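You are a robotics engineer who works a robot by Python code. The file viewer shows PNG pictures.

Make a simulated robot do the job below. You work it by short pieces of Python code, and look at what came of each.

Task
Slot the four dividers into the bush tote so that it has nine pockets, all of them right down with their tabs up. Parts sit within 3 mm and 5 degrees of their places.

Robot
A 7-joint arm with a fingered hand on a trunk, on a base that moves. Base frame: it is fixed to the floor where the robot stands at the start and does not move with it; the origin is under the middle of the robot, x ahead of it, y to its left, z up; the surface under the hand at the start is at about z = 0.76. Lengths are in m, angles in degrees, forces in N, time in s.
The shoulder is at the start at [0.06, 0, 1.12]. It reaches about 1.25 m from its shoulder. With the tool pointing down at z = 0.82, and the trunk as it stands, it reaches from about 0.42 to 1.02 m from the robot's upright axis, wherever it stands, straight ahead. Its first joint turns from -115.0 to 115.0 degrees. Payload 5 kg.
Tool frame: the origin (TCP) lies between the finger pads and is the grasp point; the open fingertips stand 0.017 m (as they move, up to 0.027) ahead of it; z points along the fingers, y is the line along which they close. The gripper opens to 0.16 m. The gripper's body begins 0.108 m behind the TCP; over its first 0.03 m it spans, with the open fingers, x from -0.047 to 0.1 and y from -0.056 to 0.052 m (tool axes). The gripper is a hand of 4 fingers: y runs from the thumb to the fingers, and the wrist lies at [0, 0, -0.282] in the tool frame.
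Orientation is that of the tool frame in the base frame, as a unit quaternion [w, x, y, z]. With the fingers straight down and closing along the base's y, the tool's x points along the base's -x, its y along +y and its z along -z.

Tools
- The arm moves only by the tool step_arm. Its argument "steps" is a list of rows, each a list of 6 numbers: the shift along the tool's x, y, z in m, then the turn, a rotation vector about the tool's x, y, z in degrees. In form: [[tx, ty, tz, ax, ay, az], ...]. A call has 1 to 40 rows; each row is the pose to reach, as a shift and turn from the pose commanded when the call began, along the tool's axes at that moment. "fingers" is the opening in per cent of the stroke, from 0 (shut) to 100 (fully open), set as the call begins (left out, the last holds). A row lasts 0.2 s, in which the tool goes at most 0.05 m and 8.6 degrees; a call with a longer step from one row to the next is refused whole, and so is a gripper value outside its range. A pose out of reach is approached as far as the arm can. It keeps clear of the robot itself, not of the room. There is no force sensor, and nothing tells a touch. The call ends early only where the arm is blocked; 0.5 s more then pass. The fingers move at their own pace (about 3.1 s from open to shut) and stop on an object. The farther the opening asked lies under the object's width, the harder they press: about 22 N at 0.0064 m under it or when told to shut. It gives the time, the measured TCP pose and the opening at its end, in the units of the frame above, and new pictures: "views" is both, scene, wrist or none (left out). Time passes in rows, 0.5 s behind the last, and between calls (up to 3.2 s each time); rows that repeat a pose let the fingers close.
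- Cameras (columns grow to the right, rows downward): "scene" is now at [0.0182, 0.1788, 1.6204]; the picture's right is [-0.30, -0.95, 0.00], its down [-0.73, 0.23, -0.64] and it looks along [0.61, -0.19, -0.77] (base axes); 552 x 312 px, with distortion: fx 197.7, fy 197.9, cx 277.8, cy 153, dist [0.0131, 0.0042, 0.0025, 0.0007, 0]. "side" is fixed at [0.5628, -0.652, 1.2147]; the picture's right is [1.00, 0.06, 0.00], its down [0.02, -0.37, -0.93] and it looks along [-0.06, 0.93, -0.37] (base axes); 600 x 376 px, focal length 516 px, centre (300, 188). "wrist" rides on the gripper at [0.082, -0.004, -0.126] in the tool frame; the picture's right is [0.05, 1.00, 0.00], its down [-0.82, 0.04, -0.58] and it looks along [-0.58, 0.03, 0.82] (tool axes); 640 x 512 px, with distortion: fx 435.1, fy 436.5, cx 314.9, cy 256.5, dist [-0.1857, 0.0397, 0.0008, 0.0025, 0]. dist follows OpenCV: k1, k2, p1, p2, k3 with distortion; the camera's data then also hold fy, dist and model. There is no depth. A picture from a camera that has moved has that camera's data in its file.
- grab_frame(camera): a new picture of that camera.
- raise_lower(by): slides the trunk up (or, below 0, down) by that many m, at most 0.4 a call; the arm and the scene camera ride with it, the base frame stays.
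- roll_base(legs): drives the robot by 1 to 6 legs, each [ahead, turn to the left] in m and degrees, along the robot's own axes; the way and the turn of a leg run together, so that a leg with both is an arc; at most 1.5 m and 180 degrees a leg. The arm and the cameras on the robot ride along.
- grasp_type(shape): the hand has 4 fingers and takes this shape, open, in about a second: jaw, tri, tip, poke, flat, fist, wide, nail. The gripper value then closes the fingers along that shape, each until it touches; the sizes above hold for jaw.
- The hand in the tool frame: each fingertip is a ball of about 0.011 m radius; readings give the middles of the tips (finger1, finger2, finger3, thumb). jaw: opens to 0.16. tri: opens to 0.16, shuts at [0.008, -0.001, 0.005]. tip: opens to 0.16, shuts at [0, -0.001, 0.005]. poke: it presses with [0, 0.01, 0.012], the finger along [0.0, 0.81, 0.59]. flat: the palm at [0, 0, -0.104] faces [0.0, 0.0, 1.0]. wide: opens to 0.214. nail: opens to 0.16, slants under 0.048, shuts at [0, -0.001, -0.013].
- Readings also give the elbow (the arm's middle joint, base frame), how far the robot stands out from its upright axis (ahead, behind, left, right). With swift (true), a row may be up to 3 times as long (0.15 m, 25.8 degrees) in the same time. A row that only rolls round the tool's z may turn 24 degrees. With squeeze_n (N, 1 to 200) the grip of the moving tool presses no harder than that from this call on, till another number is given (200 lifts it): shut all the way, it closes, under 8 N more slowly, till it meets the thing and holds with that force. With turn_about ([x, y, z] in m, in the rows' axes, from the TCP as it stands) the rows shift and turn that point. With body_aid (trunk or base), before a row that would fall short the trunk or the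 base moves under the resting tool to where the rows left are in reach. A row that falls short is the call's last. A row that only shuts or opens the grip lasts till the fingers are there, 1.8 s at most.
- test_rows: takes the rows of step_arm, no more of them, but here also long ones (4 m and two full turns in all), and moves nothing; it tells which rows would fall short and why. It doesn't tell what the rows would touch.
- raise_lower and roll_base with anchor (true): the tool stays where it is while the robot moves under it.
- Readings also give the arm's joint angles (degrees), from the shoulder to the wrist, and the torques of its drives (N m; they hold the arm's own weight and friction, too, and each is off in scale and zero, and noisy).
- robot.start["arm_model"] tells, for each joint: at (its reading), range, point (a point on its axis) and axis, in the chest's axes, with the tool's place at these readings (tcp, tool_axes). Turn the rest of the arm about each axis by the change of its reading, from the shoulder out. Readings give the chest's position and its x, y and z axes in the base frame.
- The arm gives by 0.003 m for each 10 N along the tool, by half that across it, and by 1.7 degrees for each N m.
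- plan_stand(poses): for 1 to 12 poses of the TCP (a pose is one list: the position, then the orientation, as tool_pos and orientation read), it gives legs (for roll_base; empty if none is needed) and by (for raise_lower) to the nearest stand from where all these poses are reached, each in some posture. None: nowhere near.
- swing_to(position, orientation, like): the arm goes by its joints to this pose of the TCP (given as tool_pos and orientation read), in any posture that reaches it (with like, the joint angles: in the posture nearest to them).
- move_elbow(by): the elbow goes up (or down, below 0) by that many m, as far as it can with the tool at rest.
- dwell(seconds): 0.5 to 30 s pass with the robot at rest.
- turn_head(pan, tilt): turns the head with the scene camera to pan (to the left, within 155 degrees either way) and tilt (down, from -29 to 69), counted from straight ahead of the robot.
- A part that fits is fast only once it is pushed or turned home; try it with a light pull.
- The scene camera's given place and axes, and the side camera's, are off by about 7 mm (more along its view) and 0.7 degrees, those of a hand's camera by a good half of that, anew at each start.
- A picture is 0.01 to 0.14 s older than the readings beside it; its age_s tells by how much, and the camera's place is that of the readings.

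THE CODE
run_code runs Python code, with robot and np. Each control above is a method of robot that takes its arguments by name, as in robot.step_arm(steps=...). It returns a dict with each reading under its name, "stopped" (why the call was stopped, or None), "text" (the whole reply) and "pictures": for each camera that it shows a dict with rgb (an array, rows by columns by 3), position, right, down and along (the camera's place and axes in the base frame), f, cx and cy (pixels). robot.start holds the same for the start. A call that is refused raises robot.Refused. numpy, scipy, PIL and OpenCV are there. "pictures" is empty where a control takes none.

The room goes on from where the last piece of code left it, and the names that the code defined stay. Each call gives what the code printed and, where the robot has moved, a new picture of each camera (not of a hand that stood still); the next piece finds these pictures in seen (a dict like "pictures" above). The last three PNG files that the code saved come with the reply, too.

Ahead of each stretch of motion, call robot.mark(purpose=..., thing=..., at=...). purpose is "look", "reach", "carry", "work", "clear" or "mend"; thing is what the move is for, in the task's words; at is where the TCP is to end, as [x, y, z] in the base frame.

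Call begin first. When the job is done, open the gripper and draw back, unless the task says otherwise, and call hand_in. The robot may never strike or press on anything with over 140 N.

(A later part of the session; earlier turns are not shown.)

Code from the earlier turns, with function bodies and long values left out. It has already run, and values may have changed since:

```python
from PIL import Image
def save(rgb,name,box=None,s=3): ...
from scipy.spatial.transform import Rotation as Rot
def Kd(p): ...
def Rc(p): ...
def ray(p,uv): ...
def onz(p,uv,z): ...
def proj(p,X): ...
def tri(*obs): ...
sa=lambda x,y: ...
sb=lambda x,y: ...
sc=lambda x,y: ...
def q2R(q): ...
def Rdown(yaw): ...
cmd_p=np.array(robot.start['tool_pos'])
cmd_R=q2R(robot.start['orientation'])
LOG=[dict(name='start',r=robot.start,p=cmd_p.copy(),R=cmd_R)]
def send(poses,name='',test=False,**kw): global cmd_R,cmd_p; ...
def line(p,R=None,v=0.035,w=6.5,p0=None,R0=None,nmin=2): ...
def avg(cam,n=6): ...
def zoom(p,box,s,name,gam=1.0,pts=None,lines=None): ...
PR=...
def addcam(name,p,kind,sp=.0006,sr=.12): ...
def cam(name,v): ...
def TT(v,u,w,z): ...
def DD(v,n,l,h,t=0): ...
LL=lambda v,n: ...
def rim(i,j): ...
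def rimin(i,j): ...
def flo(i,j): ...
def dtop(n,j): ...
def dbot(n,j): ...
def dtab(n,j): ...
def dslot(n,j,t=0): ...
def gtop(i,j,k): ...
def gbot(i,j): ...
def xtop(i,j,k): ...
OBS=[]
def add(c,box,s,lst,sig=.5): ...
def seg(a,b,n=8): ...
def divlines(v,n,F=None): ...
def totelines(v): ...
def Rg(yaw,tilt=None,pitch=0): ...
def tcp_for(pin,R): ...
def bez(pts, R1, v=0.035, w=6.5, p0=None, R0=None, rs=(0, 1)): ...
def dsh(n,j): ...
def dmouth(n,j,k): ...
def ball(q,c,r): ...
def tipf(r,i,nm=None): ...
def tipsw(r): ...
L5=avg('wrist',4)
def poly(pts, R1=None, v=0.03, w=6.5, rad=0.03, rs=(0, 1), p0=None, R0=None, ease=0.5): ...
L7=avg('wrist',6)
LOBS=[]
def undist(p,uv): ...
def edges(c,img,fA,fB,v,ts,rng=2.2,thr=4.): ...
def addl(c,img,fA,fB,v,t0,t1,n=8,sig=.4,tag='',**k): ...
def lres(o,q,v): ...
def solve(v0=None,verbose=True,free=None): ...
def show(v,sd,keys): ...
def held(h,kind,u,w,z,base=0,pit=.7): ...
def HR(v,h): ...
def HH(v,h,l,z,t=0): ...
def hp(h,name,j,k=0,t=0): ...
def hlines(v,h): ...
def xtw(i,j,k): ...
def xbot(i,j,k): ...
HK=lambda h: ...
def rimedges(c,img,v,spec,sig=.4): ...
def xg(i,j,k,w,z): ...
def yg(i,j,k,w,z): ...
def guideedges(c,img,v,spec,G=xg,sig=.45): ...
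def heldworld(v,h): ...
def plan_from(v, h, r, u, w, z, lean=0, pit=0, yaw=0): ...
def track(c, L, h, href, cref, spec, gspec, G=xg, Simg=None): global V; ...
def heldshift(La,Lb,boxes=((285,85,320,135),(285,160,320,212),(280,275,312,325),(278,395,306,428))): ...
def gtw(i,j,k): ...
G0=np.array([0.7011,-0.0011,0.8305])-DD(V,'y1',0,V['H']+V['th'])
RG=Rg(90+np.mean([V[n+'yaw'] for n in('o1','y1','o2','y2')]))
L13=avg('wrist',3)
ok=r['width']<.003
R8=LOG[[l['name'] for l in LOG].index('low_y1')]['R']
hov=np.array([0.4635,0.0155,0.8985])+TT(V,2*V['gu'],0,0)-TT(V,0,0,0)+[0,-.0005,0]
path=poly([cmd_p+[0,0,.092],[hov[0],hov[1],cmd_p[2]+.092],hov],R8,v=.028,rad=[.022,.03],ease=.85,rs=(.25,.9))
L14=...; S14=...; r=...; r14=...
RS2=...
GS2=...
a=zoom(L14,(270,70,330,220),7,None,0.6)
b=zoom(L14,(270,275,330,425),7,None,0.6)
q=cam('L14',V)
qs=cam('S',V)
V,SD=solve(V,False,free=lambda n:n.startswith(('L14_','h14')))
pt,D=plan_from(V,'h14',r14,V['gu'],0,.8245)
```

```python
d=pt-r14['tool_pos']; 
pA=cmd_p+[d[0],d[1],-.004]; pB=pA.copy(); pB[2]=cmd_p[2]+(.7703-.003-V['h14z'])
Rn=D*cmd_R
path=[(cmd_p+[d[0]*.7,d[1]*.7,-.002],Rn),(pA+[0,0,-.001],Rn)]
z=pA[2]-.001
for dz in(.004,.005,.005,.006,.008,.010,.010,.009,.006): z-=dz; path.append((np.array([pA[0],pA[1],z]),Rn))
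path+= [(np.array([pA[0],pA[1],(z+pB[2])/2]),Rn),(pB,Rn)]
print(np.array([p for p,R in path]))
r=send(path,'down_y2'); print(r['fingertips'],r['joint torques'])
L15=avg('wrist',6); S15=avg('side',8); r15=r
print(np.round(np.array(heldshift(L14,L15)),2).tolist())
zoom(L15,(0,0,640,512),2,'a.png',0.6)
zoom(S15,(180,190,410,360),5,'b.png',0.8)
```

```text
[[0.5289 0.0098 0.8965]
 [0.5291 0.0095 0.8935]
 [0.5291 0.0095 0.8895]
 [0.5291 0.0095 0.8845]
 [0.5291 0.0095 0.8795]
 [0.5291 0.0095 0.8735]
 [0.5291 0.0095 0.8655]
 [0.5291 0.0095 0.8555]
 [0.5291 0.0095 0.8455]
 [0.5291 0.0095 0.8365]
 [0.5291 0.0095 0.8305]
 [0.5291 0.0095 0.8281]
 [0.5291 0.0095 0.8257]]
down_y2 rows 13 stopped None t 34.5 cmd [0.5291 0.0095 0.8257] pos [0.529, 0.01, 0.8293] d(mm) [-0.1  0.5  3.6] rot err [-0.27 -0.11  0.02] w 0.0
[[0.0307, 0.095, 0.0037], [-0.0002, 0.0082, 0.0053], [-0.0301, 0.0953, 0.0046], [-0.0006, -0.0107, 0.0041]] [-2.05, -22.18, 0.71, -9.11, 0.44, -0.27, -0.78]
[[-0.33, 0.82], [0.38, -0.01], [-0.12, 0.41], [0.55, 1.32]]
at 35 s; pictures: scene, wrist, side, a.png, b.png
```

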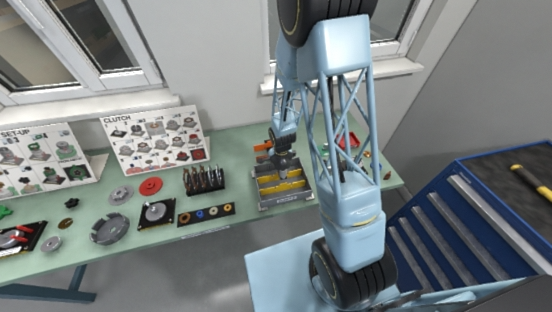

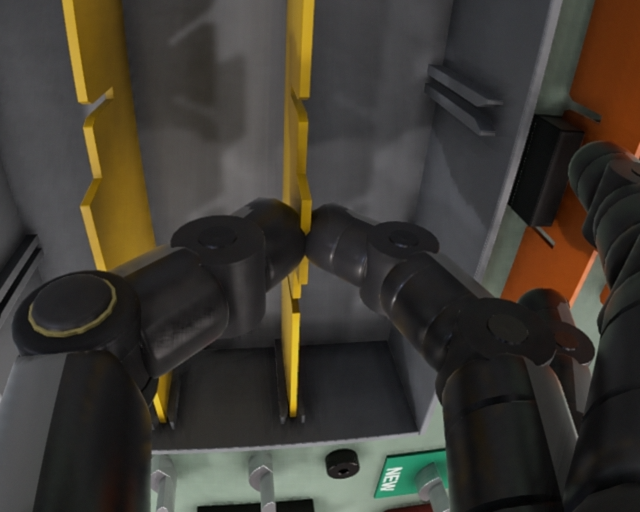

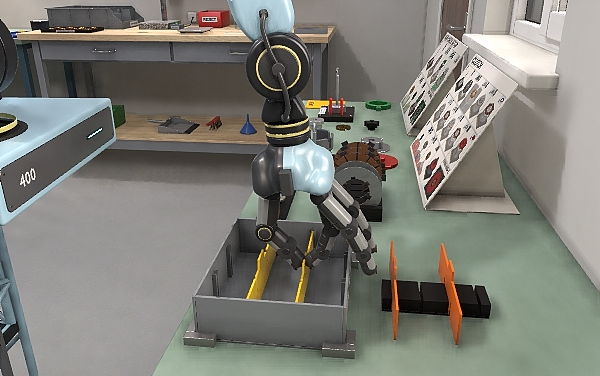

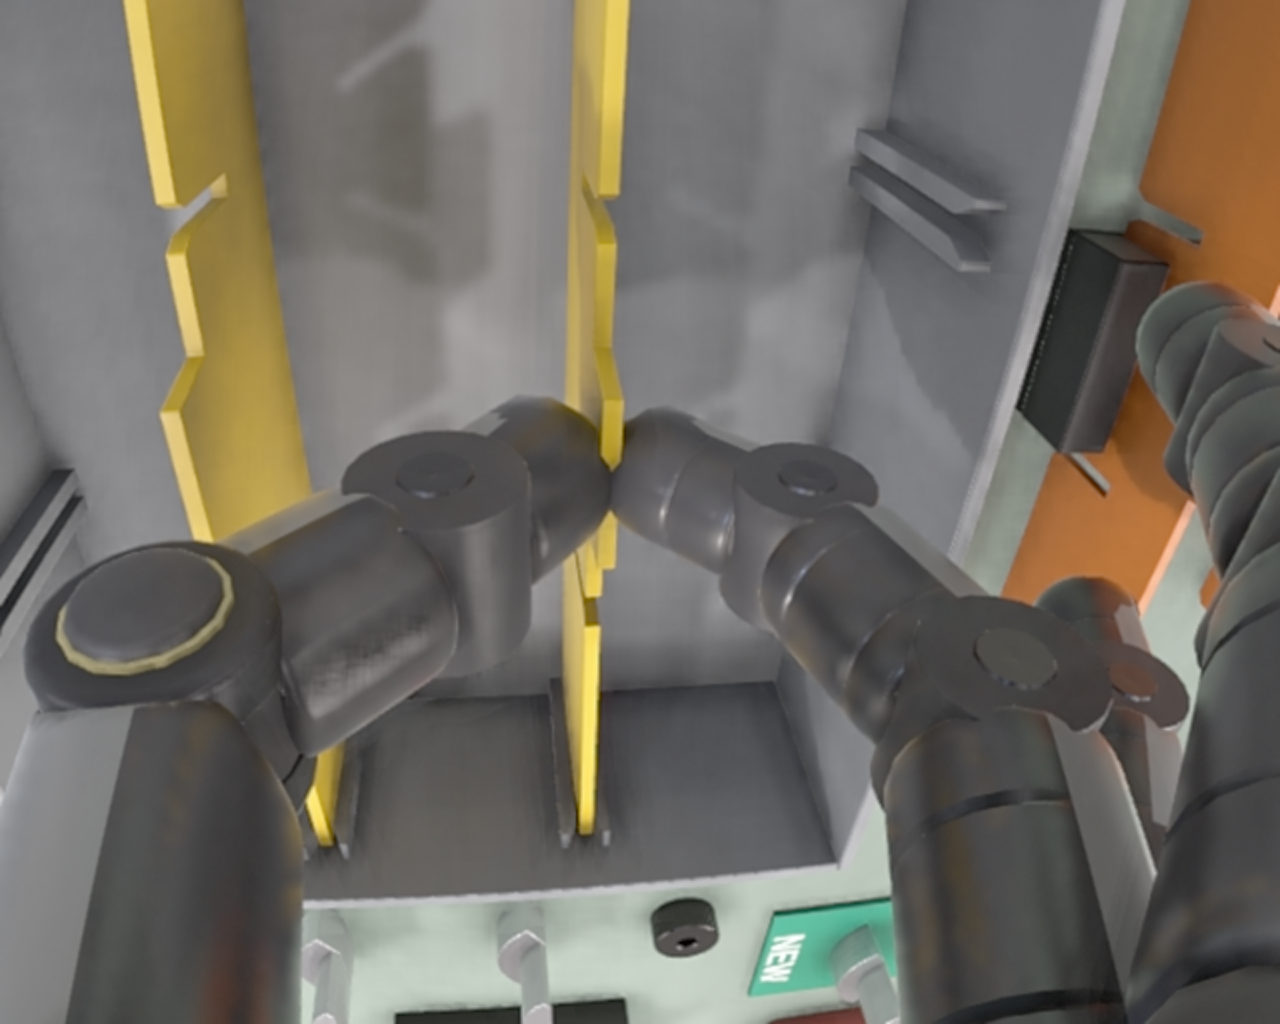

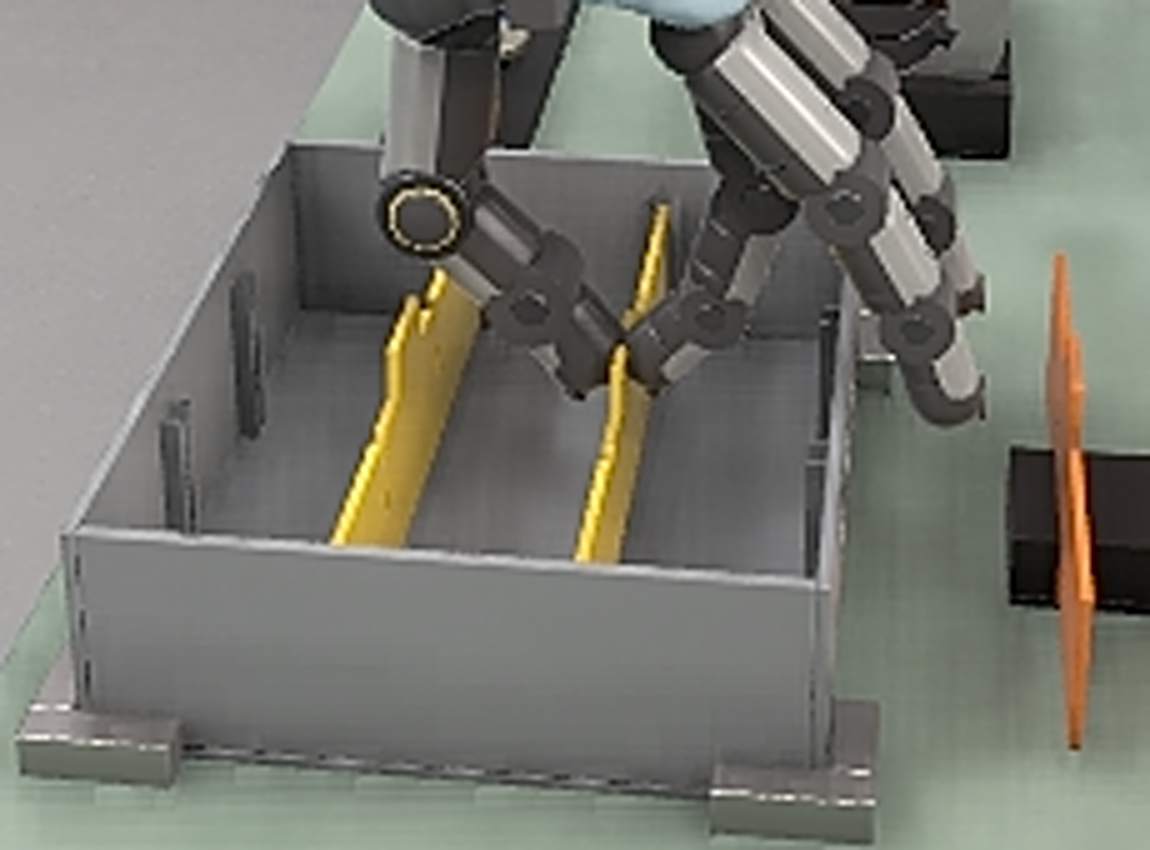

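```python
robot.mark(purpose='clear',thing='second yellow divider',at=[float(x) for x in cmd_p+[0,0,.003]])
r=send([(cmd_p+[0,0,.002],cmd_R),(cmd_p+[0,0,.003],cmd_R)],'open_y2',fingers=9); print(r['fingertips'])
gp=DD(V,'o1',0,V['H']+V['th'])+G0+[0,.0005,0]; print(gp)
path=poly([[cmd_p[0],cmd_p[1],.876],[gp[0],gp[1],.876],gp],RG,v=.026,rad=.026,ease=.9,rs=(.15,.8))
print(np.array([p for p,R in path]))
if r['width']>.003:
    robot.mark(purpose='reach',thing='first orange divider',at=[float(x) for x in gp])
    r=send(path,'at_o1',fingers=9); print(r['fingertips']); print(tipsw(r))
    L16=avg('wrist',4); S16=avg('side',6); r16=r
    zoom(L16,(170,60,510,420),3,'a.png',0.7)
    zoom(S16,(180,190,540,370),4,'b.png',0.8)
```

```text
open_y2 rows 2 stopped None t 35.4 cmd [0.5291 0.0095 0.8287] pos [0.5291, 0.0101, 0.8296] d(mm) [0.  0.6 0.9] rot err [-0.27 -0.11  0.02] w 0.0045
[[0.0307, 0.095, 0.0037], [-0.0001, 0.0113, 0.0066], [-0.0301, 0.0953, 0.0046], [-0.0006, -0.0136, 0.003]]
[0.6612 0.0021 0.8305]
[[0.5291 0.0095 0.8341]
 [0.5291 0.0095 0.8459]
 [0.5312 0.0094 0.8625]
 [0.5465 0.0085 0.8751]
 [0.5697 0.0072 0.876 ]
 [0.5943 0.0059 0.876 ]
 [0.6188 0.0045 0.876 ]
 [0.6421 0.0032 0.8755]
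 [0.6585 0.0023 0.8641]
 [0.6612 0.0021 0.8476]
 [0.6612 0.0021 0.8359]
 [0.6612 0.0021 0.8305]]
at_o1 rows 12 stopped None t 38.4 cmd [0.6612 0.0021 0.8305] pos [0.6616, 0.0024, 0.8312] d(mm) [0.4 0.3 0.7] rot err [-0.02 -0.2   0.16] w 0.015
[[0.0298, 0.1251, -0.0152], [0.0, 0.0174, 0.0063], [-0.0302, 0.122, -0.0119], [0.0005, -0.0199, 0.0037]]
[[ 0.7867  0.0241  0.8566]
 [ 0.6794  0.0012  0.8263]
 [ 0.78   -0.0356  0.8531]
 [ 0.6421  0.0042  0.8259]]
at 38 s; pictures: scene, wrist, side, a.png, b.png
```

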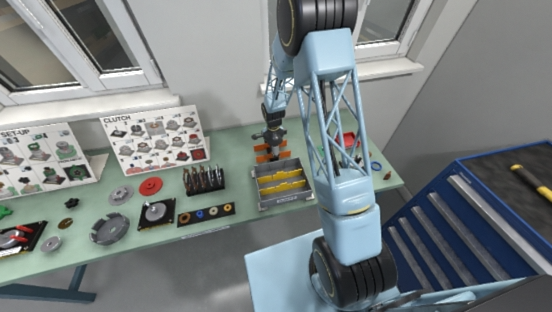

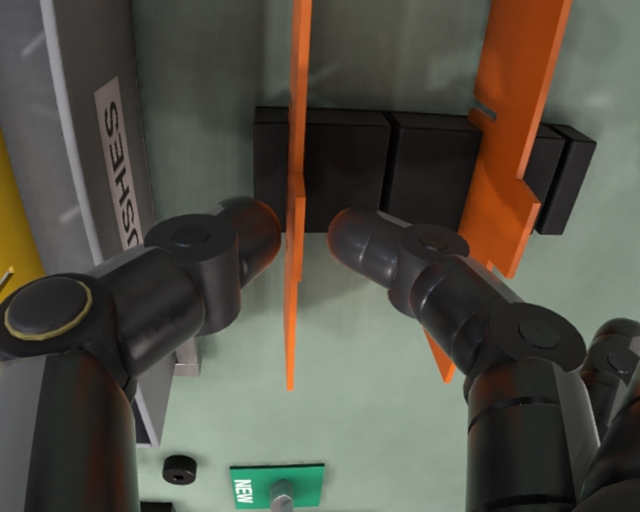

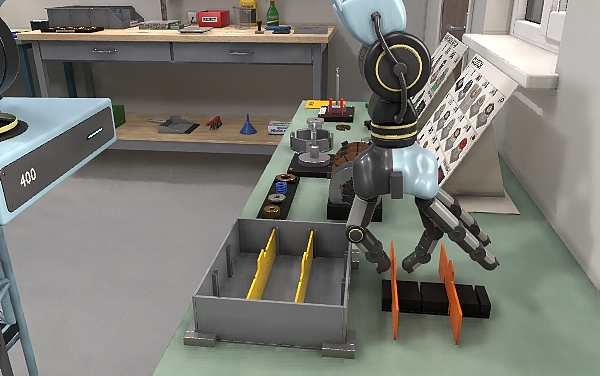

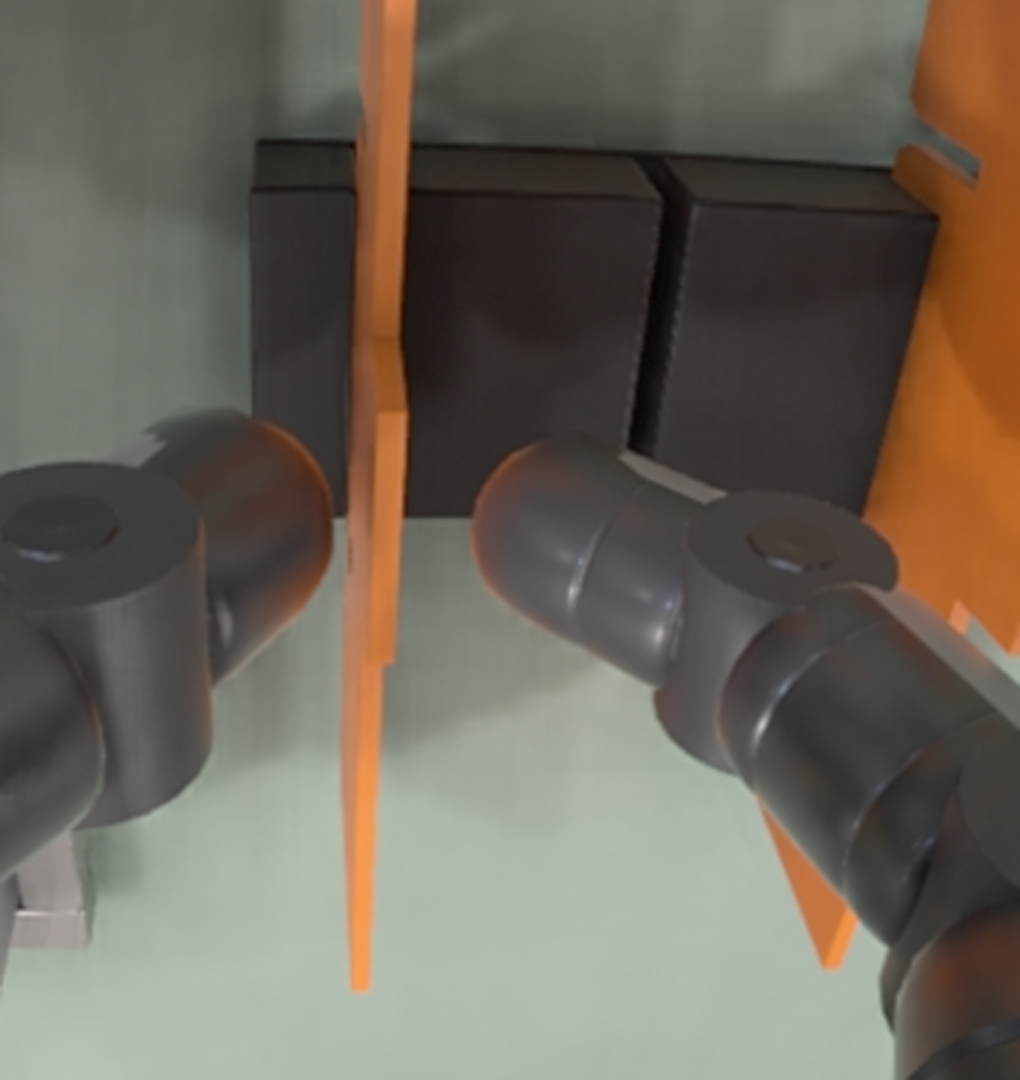

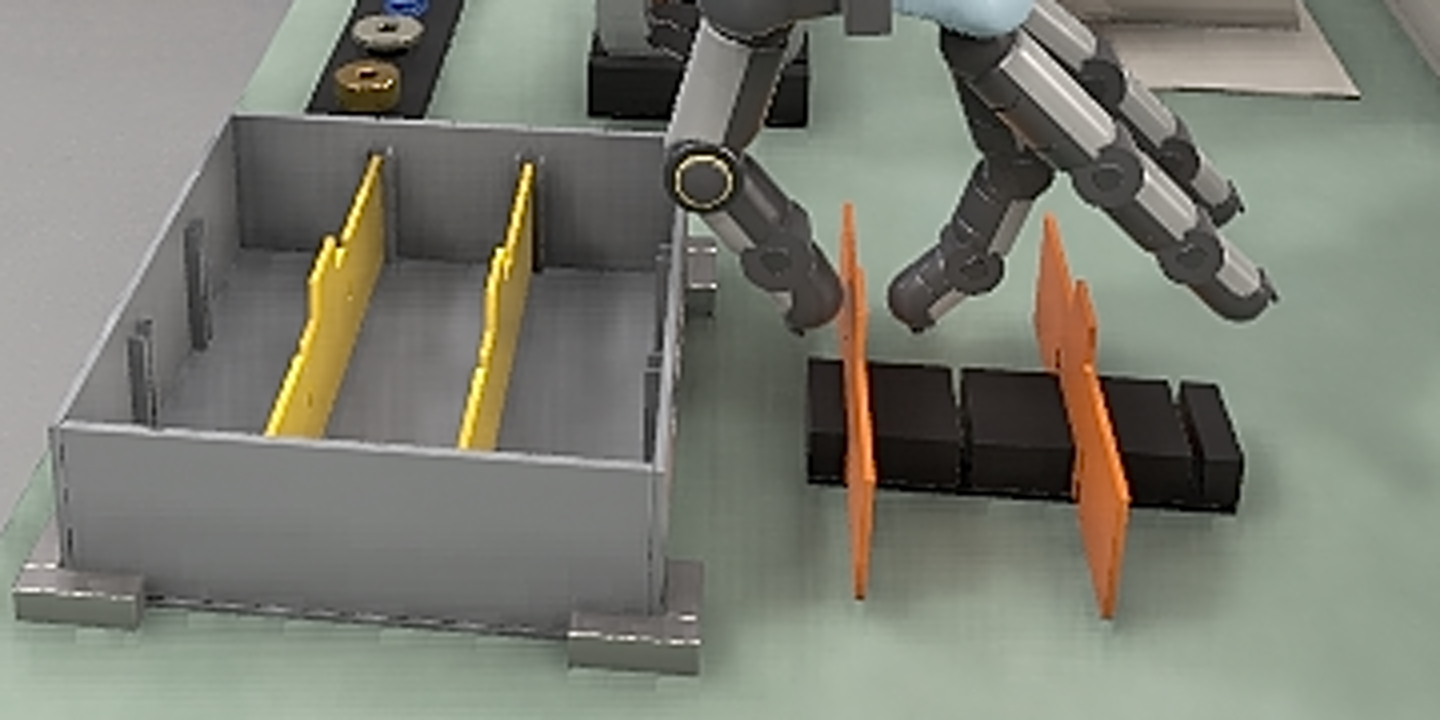

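```python
pg=cmd_p+[-.0011,0,0]
r=send([(pg,cmd_R),(pg,cmd_R)],'grip_o1',fingers=0); print(r['fingertips'])
L17=avg('wrist',3); zoom(L17,(170,60,510,420),2,'c.png',0.7)
# where the TCP stood relative to a seated yellow divider, in the tool's level axes
Ry=cmd_R
RO=Rg(V['tyaw']-.1,-6.5)
off=np.array([0.5291,0.0095,0])-TT(V,V['gu'],0,0); print('offset for yellow',off)
hov=TT(V,0,V['gv'],.899)+np.array([-.0005,-.0008,0])+Rot.from_euler('z',-90,degrees=True).apply(off-[-.0005,-.0008,0])*[1,1,0]
path=poly([cmd_p+[0,0,.092],[hov[0],hov[1],cmd_p[2]+.092],hov],RO,v=.028,w=9.6,rad=[.022,.026],ease=.7,rs=(.24,.97))
print(np.array([np.r_[p,np.degrees((Ry.inv()*R).magnitude())] for p,R in path]))
print(send(path,test=True)['text'])
```

```text
grip_o1 rows 2 stopped None t 39.3 cmd [0.6601 0.0021 0.8305] pos [0.6603, 0.0032, 0.8319] d(mm) [0.2 1.1 1.4] rot err [-0.02 -0.2   0.16] w 0.0
[[0.0298, 0.1251, -0.0152], [-0.0002, 0.012, 0.0069], [-0.0297, 0.1208, -0.0109], [0.0001, -0.0126, 0.0047]]
offset for yellow [ 0.0006 -0.003   0.    ]
[[ 0.6601  0.0021  0.8367  0.    ]
 [ 0.6601  0.0021  0.846   0.    ]
 [ 0.6601  0.0021  0.858   0.    ]
 [ 0.6601  0.0021  0.8723  0.    ]
 [ 0.6601  0.0021  0.8886  0.    ]
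 [ 0.6596  0.0023  0.9064  5.1199]
 [ 0.6491  0.0055  0.9208 13.8139]
 [ 0.6304  0.0111  0.9225 22.8634]
 [ 0.6111  0.017   0.9225 32.0907]
 [ 0.5918  0.0228  0.9225 41.3181]
 [ 0.5728  0.0285  0.9225 50.3676]
 [ 0.5546  0.034   0.9225 59.0616]
 [ 0.5376  0.0392  0.9225 67.2223]
 [ 0.522   0.0439  0.9225 74.6718]
 [ 0.5084  0.048   0.9207 81.2325]
 [ 0.4992  0.0508  0.9138 86.7266]
 [ 0.4962  0.0517  0.9052 90.1009]
 [ 0.496   0.0518  0.899  90.1009]]
every row is in reach
fingertips at the last pose, as now bent (base frame): [[0.517, -0.071, 0.929], [0.495, 0.04, 0.894], [0.457, -0.064, 0.925], [0.496, 0.064, 0.893]]
at 39 s; pictures: scene, wrist, side, c.png
```

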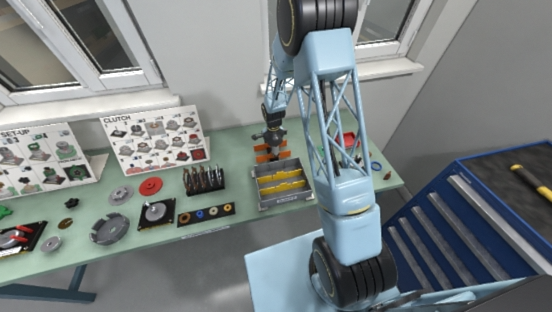

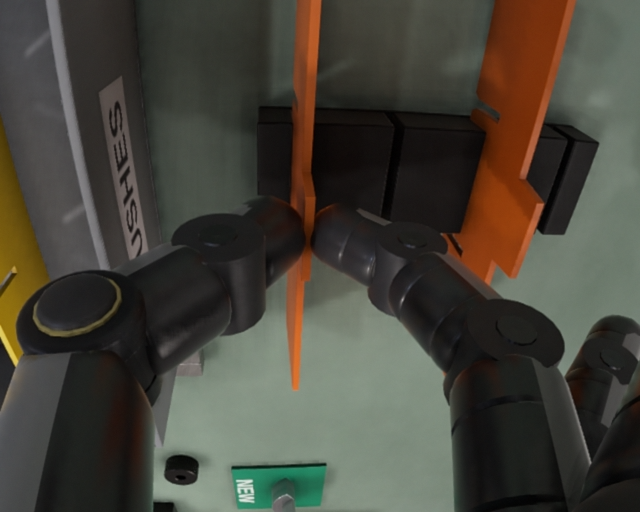

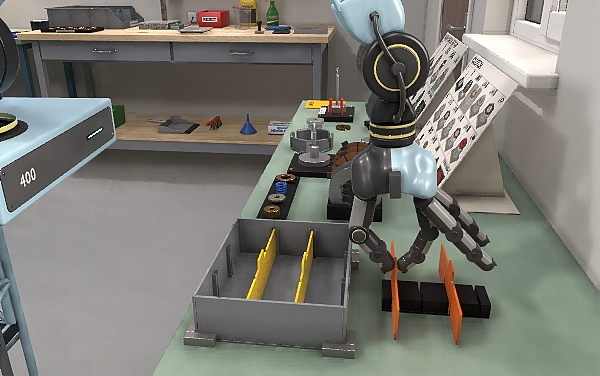

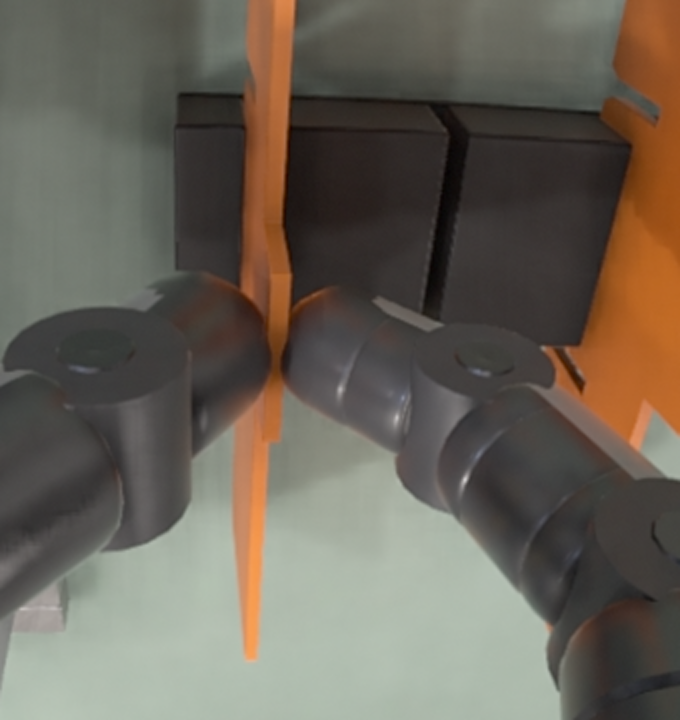

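```python
hov=TT(V,0,V['gv'],.900)+np.array([.0003,-.001,0])
path=[(cmd_p,cmd_R)]+poly([cmd_p+[0,0,.092],[hov[0],hov[1],cmd_p[2]+.092],hov],RO,v=.028,w=8.3,rad=[.022,.026],ease=.6,rs=(.24,.98))
an=[np.degrees((Ry.inv()*R).magnitude()) for p,R in path]; print(np.round(np.diff(an),1)); print([round(p[2],3) for p,R in path])
robot.mark(purpose='carry',thing='first orange divider',at=[float(hov[0]),float(hov[1]),0.829])
r=send(path,'hov_o1'); print(r['fingertips'],r['joint angles'])
L18=avg('wrist',6); S18=avg('side',8); r18=r
addcam('L18',L18,'w');V.update({k:PR[k][0] for k in PR if k not in V})
zoom(L18,(0,0,640,512),2,'a.png',0.7,lines=[proj(cam('L18',V),l) for l in totelines(V)])
zoom(S18,(180,150,380,360),6,'b.png',0.8)
```

```text
[0.  0.  0.  0.  0.  1.2 7.2 7.6 7.8 7.9 7.9 7.8 7.6 7.2 6.8 6.3 5.6 4.8 4.  0.5]
[np.float64(0.83), np.float64(0.837), np.float64(0.846), np.float64(0.856), np.float64(0.868), np.float64(0.882), np.float64(0.897), np.float64(0.913), np.float64(0.922), np.float64(0.922), np.float64(0.922), np.float64(0.922), np.float64(0.922), np.float64(0.922), np.float64(0.922), np.float64(0.922), np.float64(0.922), np.float64(0.92), np.float64(0.914), np.float64(0.906), np.float64(0.9)]
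hov_o1 rows 21 stopped None t 44.1 cmd [0.499  0.0526 0.9   ] pos [0.4983, 0.0546, 0.9001] d(mm) [-0.7  2.   0.1] rot err [-0.16 -0.1   0.08] w 0.0011
[[0.03, 0.0945, 0.0049], [0.0001, 0.0098, 0.0043], [-0.0298, 0.0949, 0.0049], [0.0001, -0.0094, 0.0025]] [-34.9, 21.7, -26.9, 134.5, 6.9, 27.7, 97.4]
at 44 s; pictures: scene, wrist, side, a.png, b.png
```

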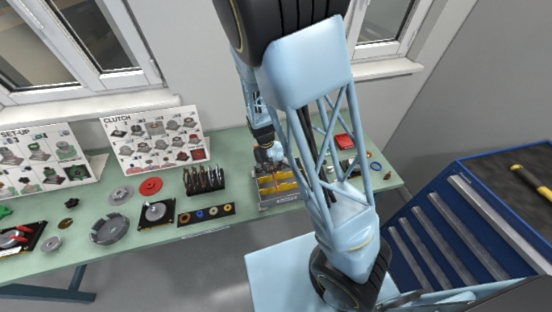

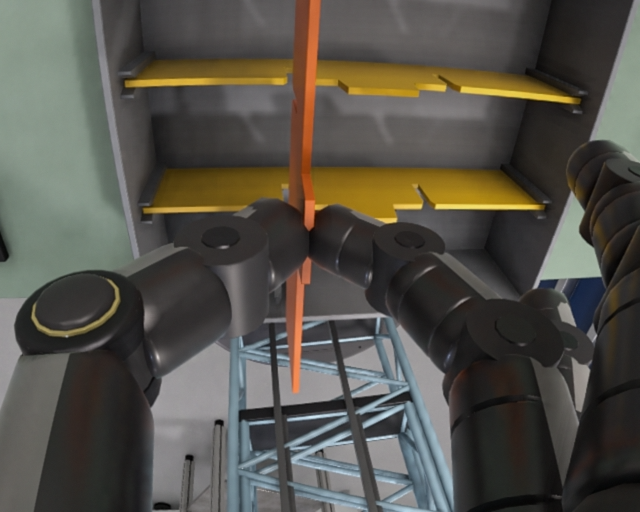

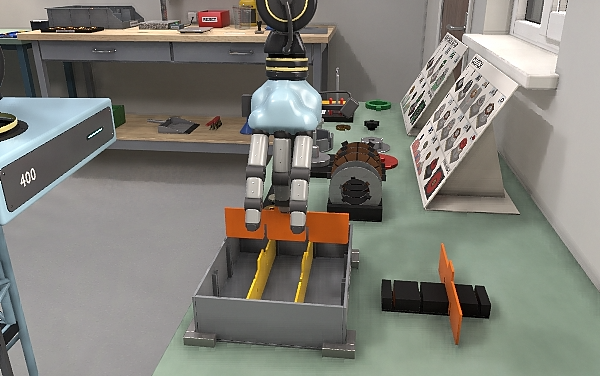

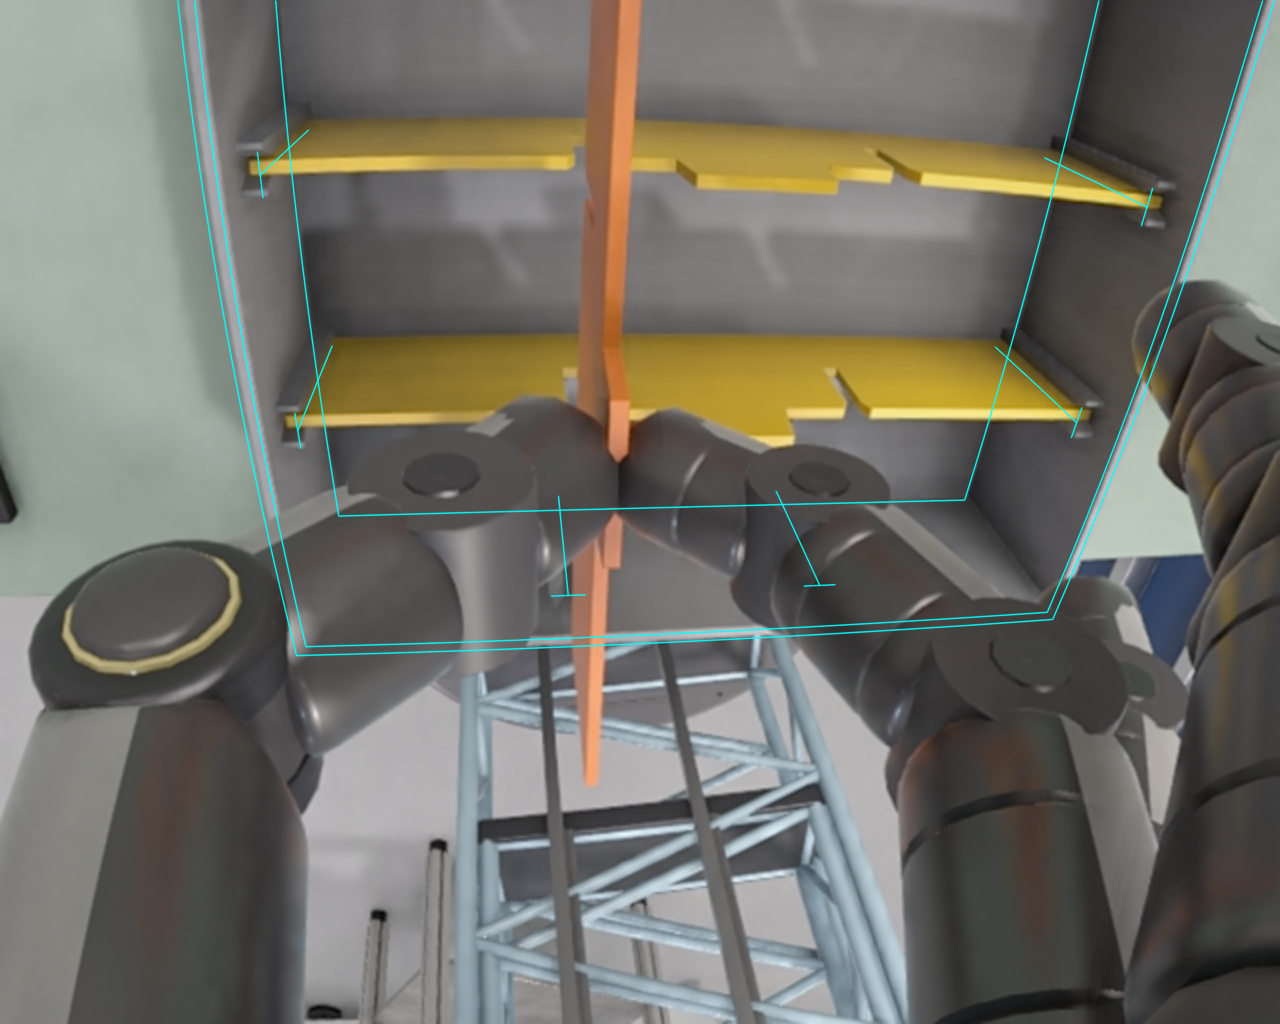

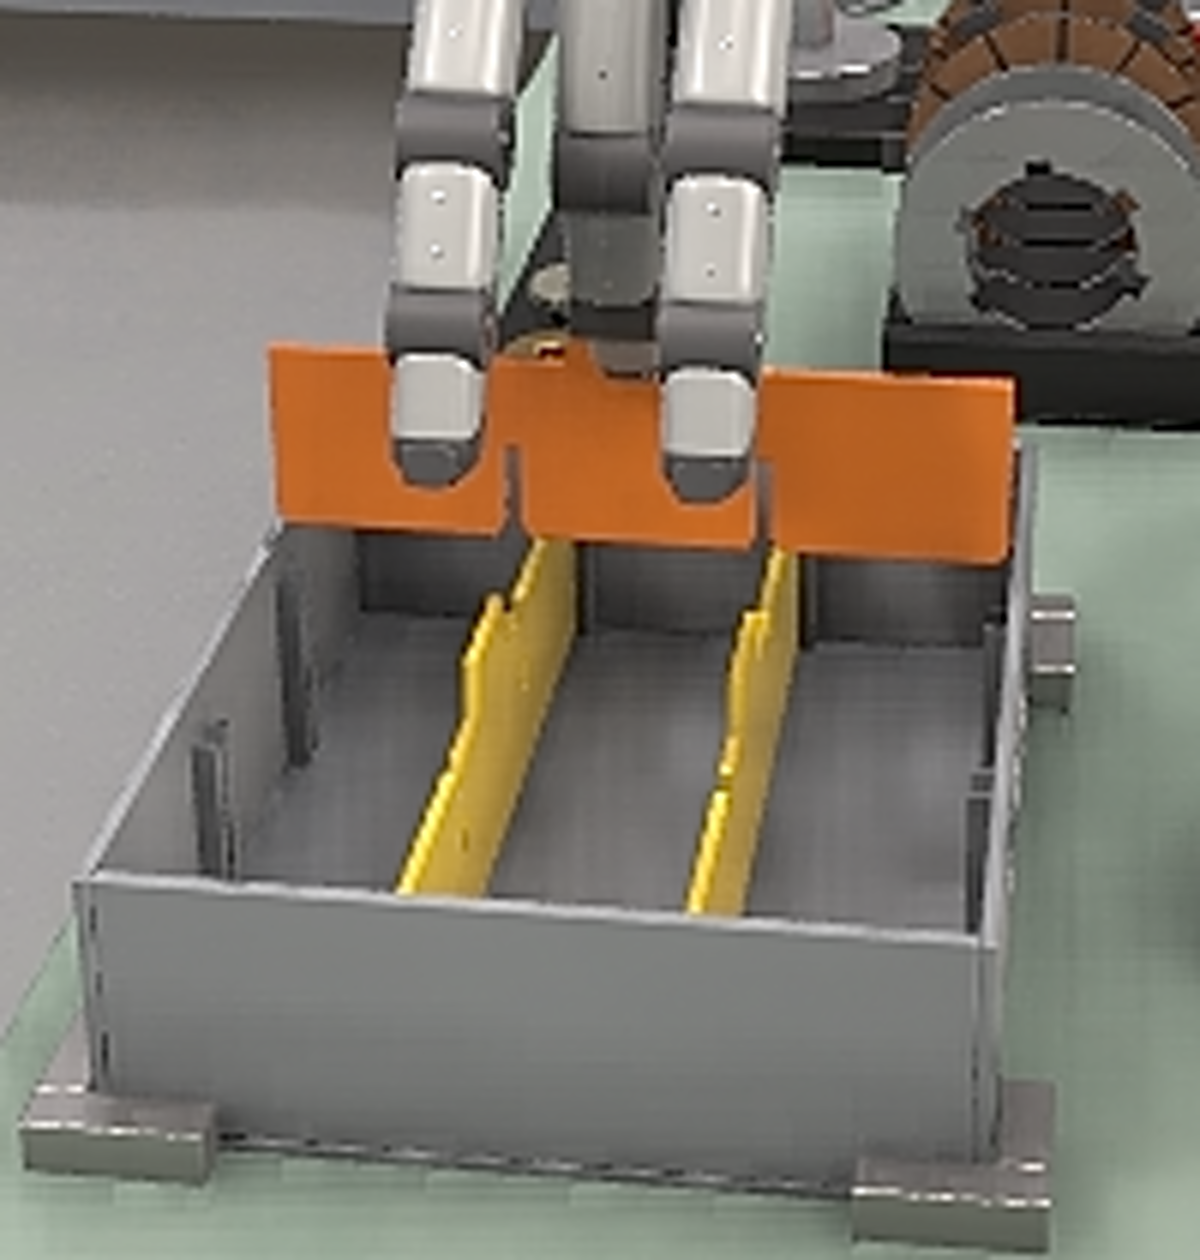

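```python
zoom(L18,(110,40,360,235),5,'a.png',0.55)
zoom(L18,(350,40,600,235),5,'b.png',0.55)
a=zoom(L18,(270,80,330,230),7,None,0.6);b=zoom(L18,(270,255,330,405),7,None,0.6)
Image.fromarray(np.hstack([a,b])).save('c.png')
```

```text
at 44 s; pictures: a.png, b.png, c.png
```

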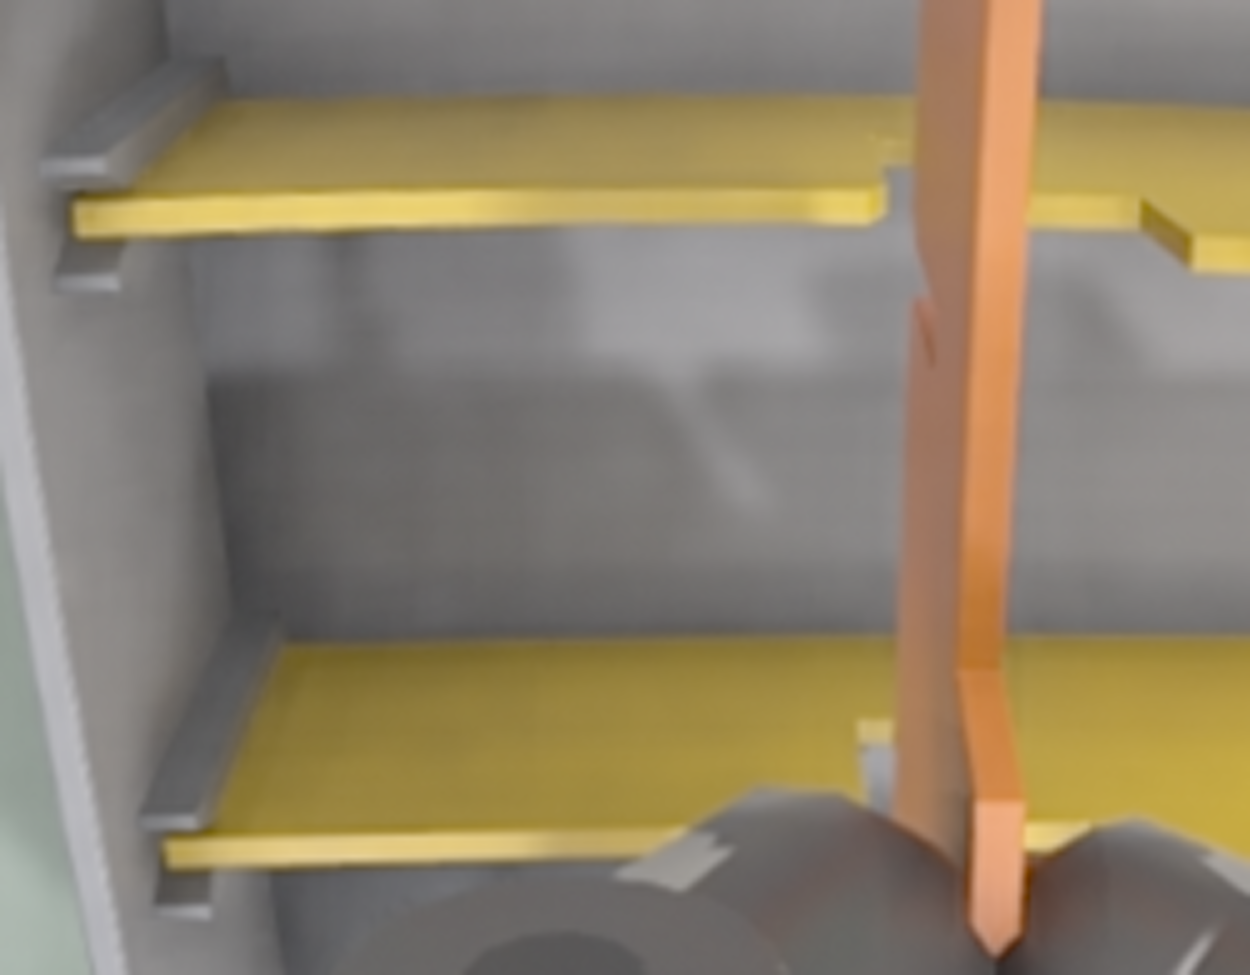

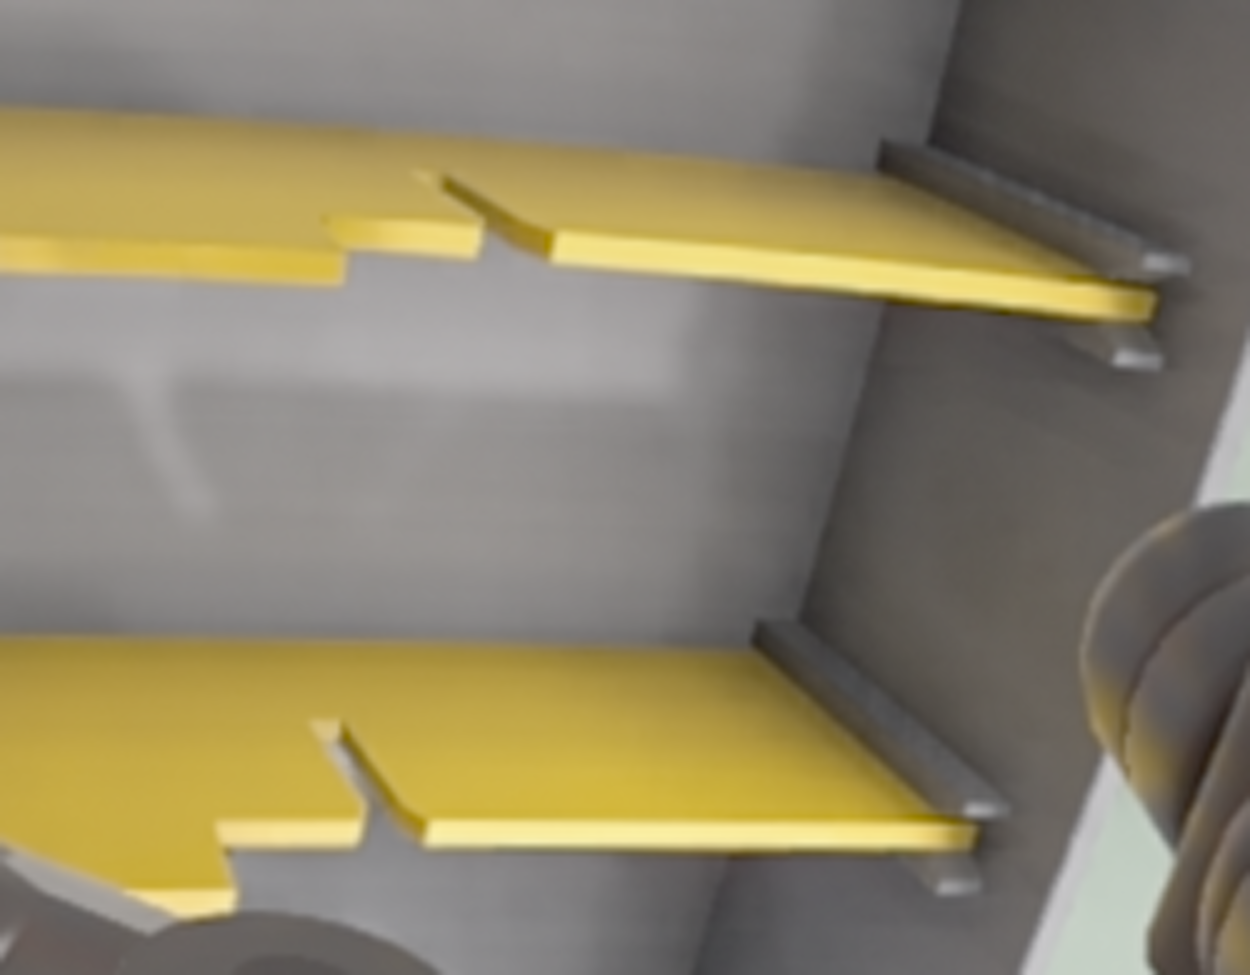

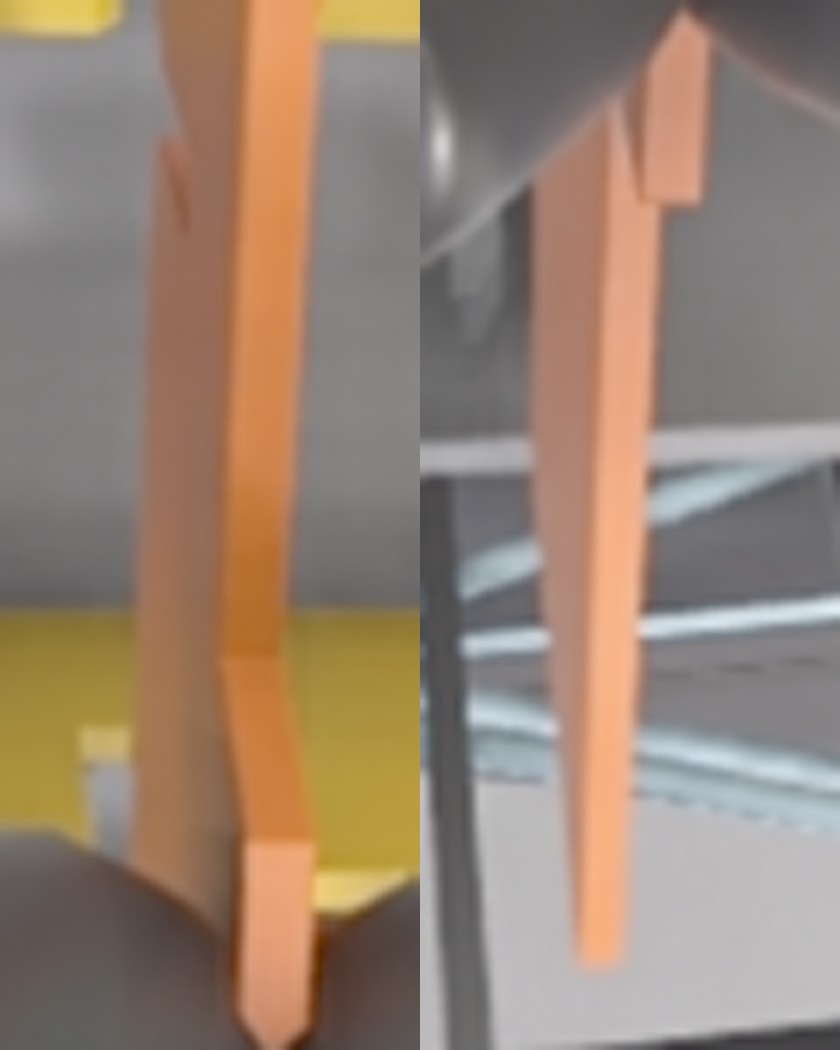

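```python
OLD=(list(OBS),list(LOBS),dict(V)); OBS.clear(); LOBS.clear()
def fill(): V.update({k:PR[k][0] for k in PR if k not in V})
held('h18','o',0,.039,.84,base=-90); held('ya','y',-.0325,0,.7703); held('yb','y',.0325,0,.7703); fill()
for k in('tx','ty'): PR[k]=(V[k],.002)
PR['tyaw']=(V['tyaw'],.5)
add('L18',(110,40),5,[(gtop(1,1,1),105,166),(gtw(1,1,1),44,168),(gtop(1,1,-1),118,283),(gtw(1,1,-1),58,284),(gtop(-1,1,1),198,822),(gtw(-1,1,1),143,823),(gtop(-1,1,-1),210,912),(gtw(-1,1,-1),157,912),(yg(1,1,1,'gw2','zf'),222,60),(yg(-1,1,1,'gw2','zf'),281,619),
 (hp('yb','top',1),73,219),(hp('ya','top',1),165,853),(hp('yb','mouth',1,1),872,207),(hp('yb','sh',1),1141,213),(hp('yb','tab',1),1191,254)],.45)
add('L18',(350,40),5,[(gtop(1,-1,1),1143,262),(gtw(1,-1,1),1189,265),(gtop(1,-1,-1),1114,357),(gtw(1,-1,-1),1160,360),(gtop(-1,-1,1),964,807),(gtw(-1,-1,1),1007,809),(gtop(-1,-1,-1),936,886),(gtw(-1,-1,-1),979,887),(yg(1,-1,1,'gw2','zf'),882,141),(yg(-1,-1,1,'gw2','zf'),757,621),
 (hp('yb','top',-1),1155,306),(hp('ya','top',-1),975,836),(hp('yb','mouth',-1,1),480,242),(hp('yb','mouth',-1,-1),552,248),(hp('yb','tab',-1),345,268),(hp('ya','mouth',-1,1),361,833),(hp('ya','mouth',-1,-1),425,833),(hp('ya','tab',-1),234,902)],.45)
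add('L18',(270,80),7,[(hp('h18','sh',1),249,656),(hp('h18','tab',1),279,841)],.4)
add('L18',(270,255),7,[(hp('h18','tab',-1),672-420,205),(hp('h18','top',-1),601-420,967)],.4)
add('S',(180,150),6,[(hp('h18','top',-1,t=-1),270,346),(hp('h18','top',1,t=-1),1014,378),(hp('h18','slot',-1,t=1),513,447),(hp('h18','slot',1,t=1),765,461),(rim(-1,-1),74,883),(rim(1,-1),997,947),(hp('ya','tab',-1),470,657),(hp('ya','tab',1),496,595),(hp('yb','tab',1),748,613)],.6)
FR=lambda c,h:(lambda n:n in('tx','ty','tyaw') or n.startswith((c+'_',h,'ya','yb')))
V,SD=solve(V,False,free=FR('L18','h18'))
rimedges('L18',L18,V,[((1,1),(-1,1),.2,.75,'oi'),((1,-1),(-1,-1),.2,.45,'oi'),((-1,1),(-1,-1),.42,.62,'oi')])
rimedges('S',S18,V,[((-1,-1),(1,-1),.05,.95,'o')],.5)
addl('L18',L18,hp('h18','bot',1,t=-1),hp('h18','bot',-1,t=-1),V,.18,.28,n=4,tag='hb')
addl('L18',L18,hp('h18','bot',1,t=-1),hp('h18','bot',-1,t=-1),V,.37,.5,n=5,tag='hb')
addl('L18',L18,hp('h18','top',1,t=1),hp('h18','top',-1,t=1),V,.17,.36,n=6,tag='ht')
addl('L18',L18,hp('h18','top',1,t=-1),hp('h18','top',-1,t=-1),V,.17,.36,n=6,tag='ht')
V,SD=solve(V,free=FR('L18','h18'))
show(V,SD,['tx','ty','tyaw']);[show(V,SD,HK(h)) for h in('h18','ya','yb')];print({k:round(float(V[k]*(1e3 if '_p' in k else 1)),2) for k in V if k.startswith('L18_')})
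q=cam('L18',V);qs=cam('S',V)
zoom(L18,(60,0,640,420),2,'a.png',0.7,lines=[proj(q,l) for l in totelines(V)+hlines(V,'h18')])
zoom(S18,(180,190,380,360),6,'b.png',0.8,lines=[proj(qs,l) for l in totelines(V)+hlines(V,'h18')])
```

```text
cost 70.7 n 180
S pts rms 0.37 max 0.88@8 lines o0-2:-0.42/0.59
L18 pts rms 0.39 max 1.85@9 lines o02:-0.14/0.12 i02:0.42/0.23 o0-2:-0.54/0.50 i0-2:-0.09/0.11 o-20:0.00/0.58 i-20:-0.37/0.22 hb:0.08/0.22 hb:-0.05/0.22 ht:0.75/0.18 ht:-0.91/0.16
tx 496.15±0.29; ty 13.95±0.33; tyaw -3.94±0.10
h18u -0.12±0.34; h18v 38.42±0.12; h18z 840.17±0.37; h18yaw -0.15±0.07; h18pit 0.02±0.16; h18lean -0.37±0.11
yau -32.21±0.95; yav -0.38±0.18; yaz 769.95±0.30; yayaw -0.00±0.14; yapit -0.04±0.22; yalean -0.54±1.05
ybu 32.53±0.58; ybv -0.78±0.16; ybz 770.00±0.28; ybyaw -0.01±0.08; ybpit -0.05±0.17; yblean -0.18±0.64
{'L18_p0': -0.78, 'L18_r0': -0.03, 'L18_p1': 0.55, 'L18_r1': 0.1, 'L18_p2': -0.07, 'L18_r2': -0.04}
at 44 s; pictures: a.png, b.png
```

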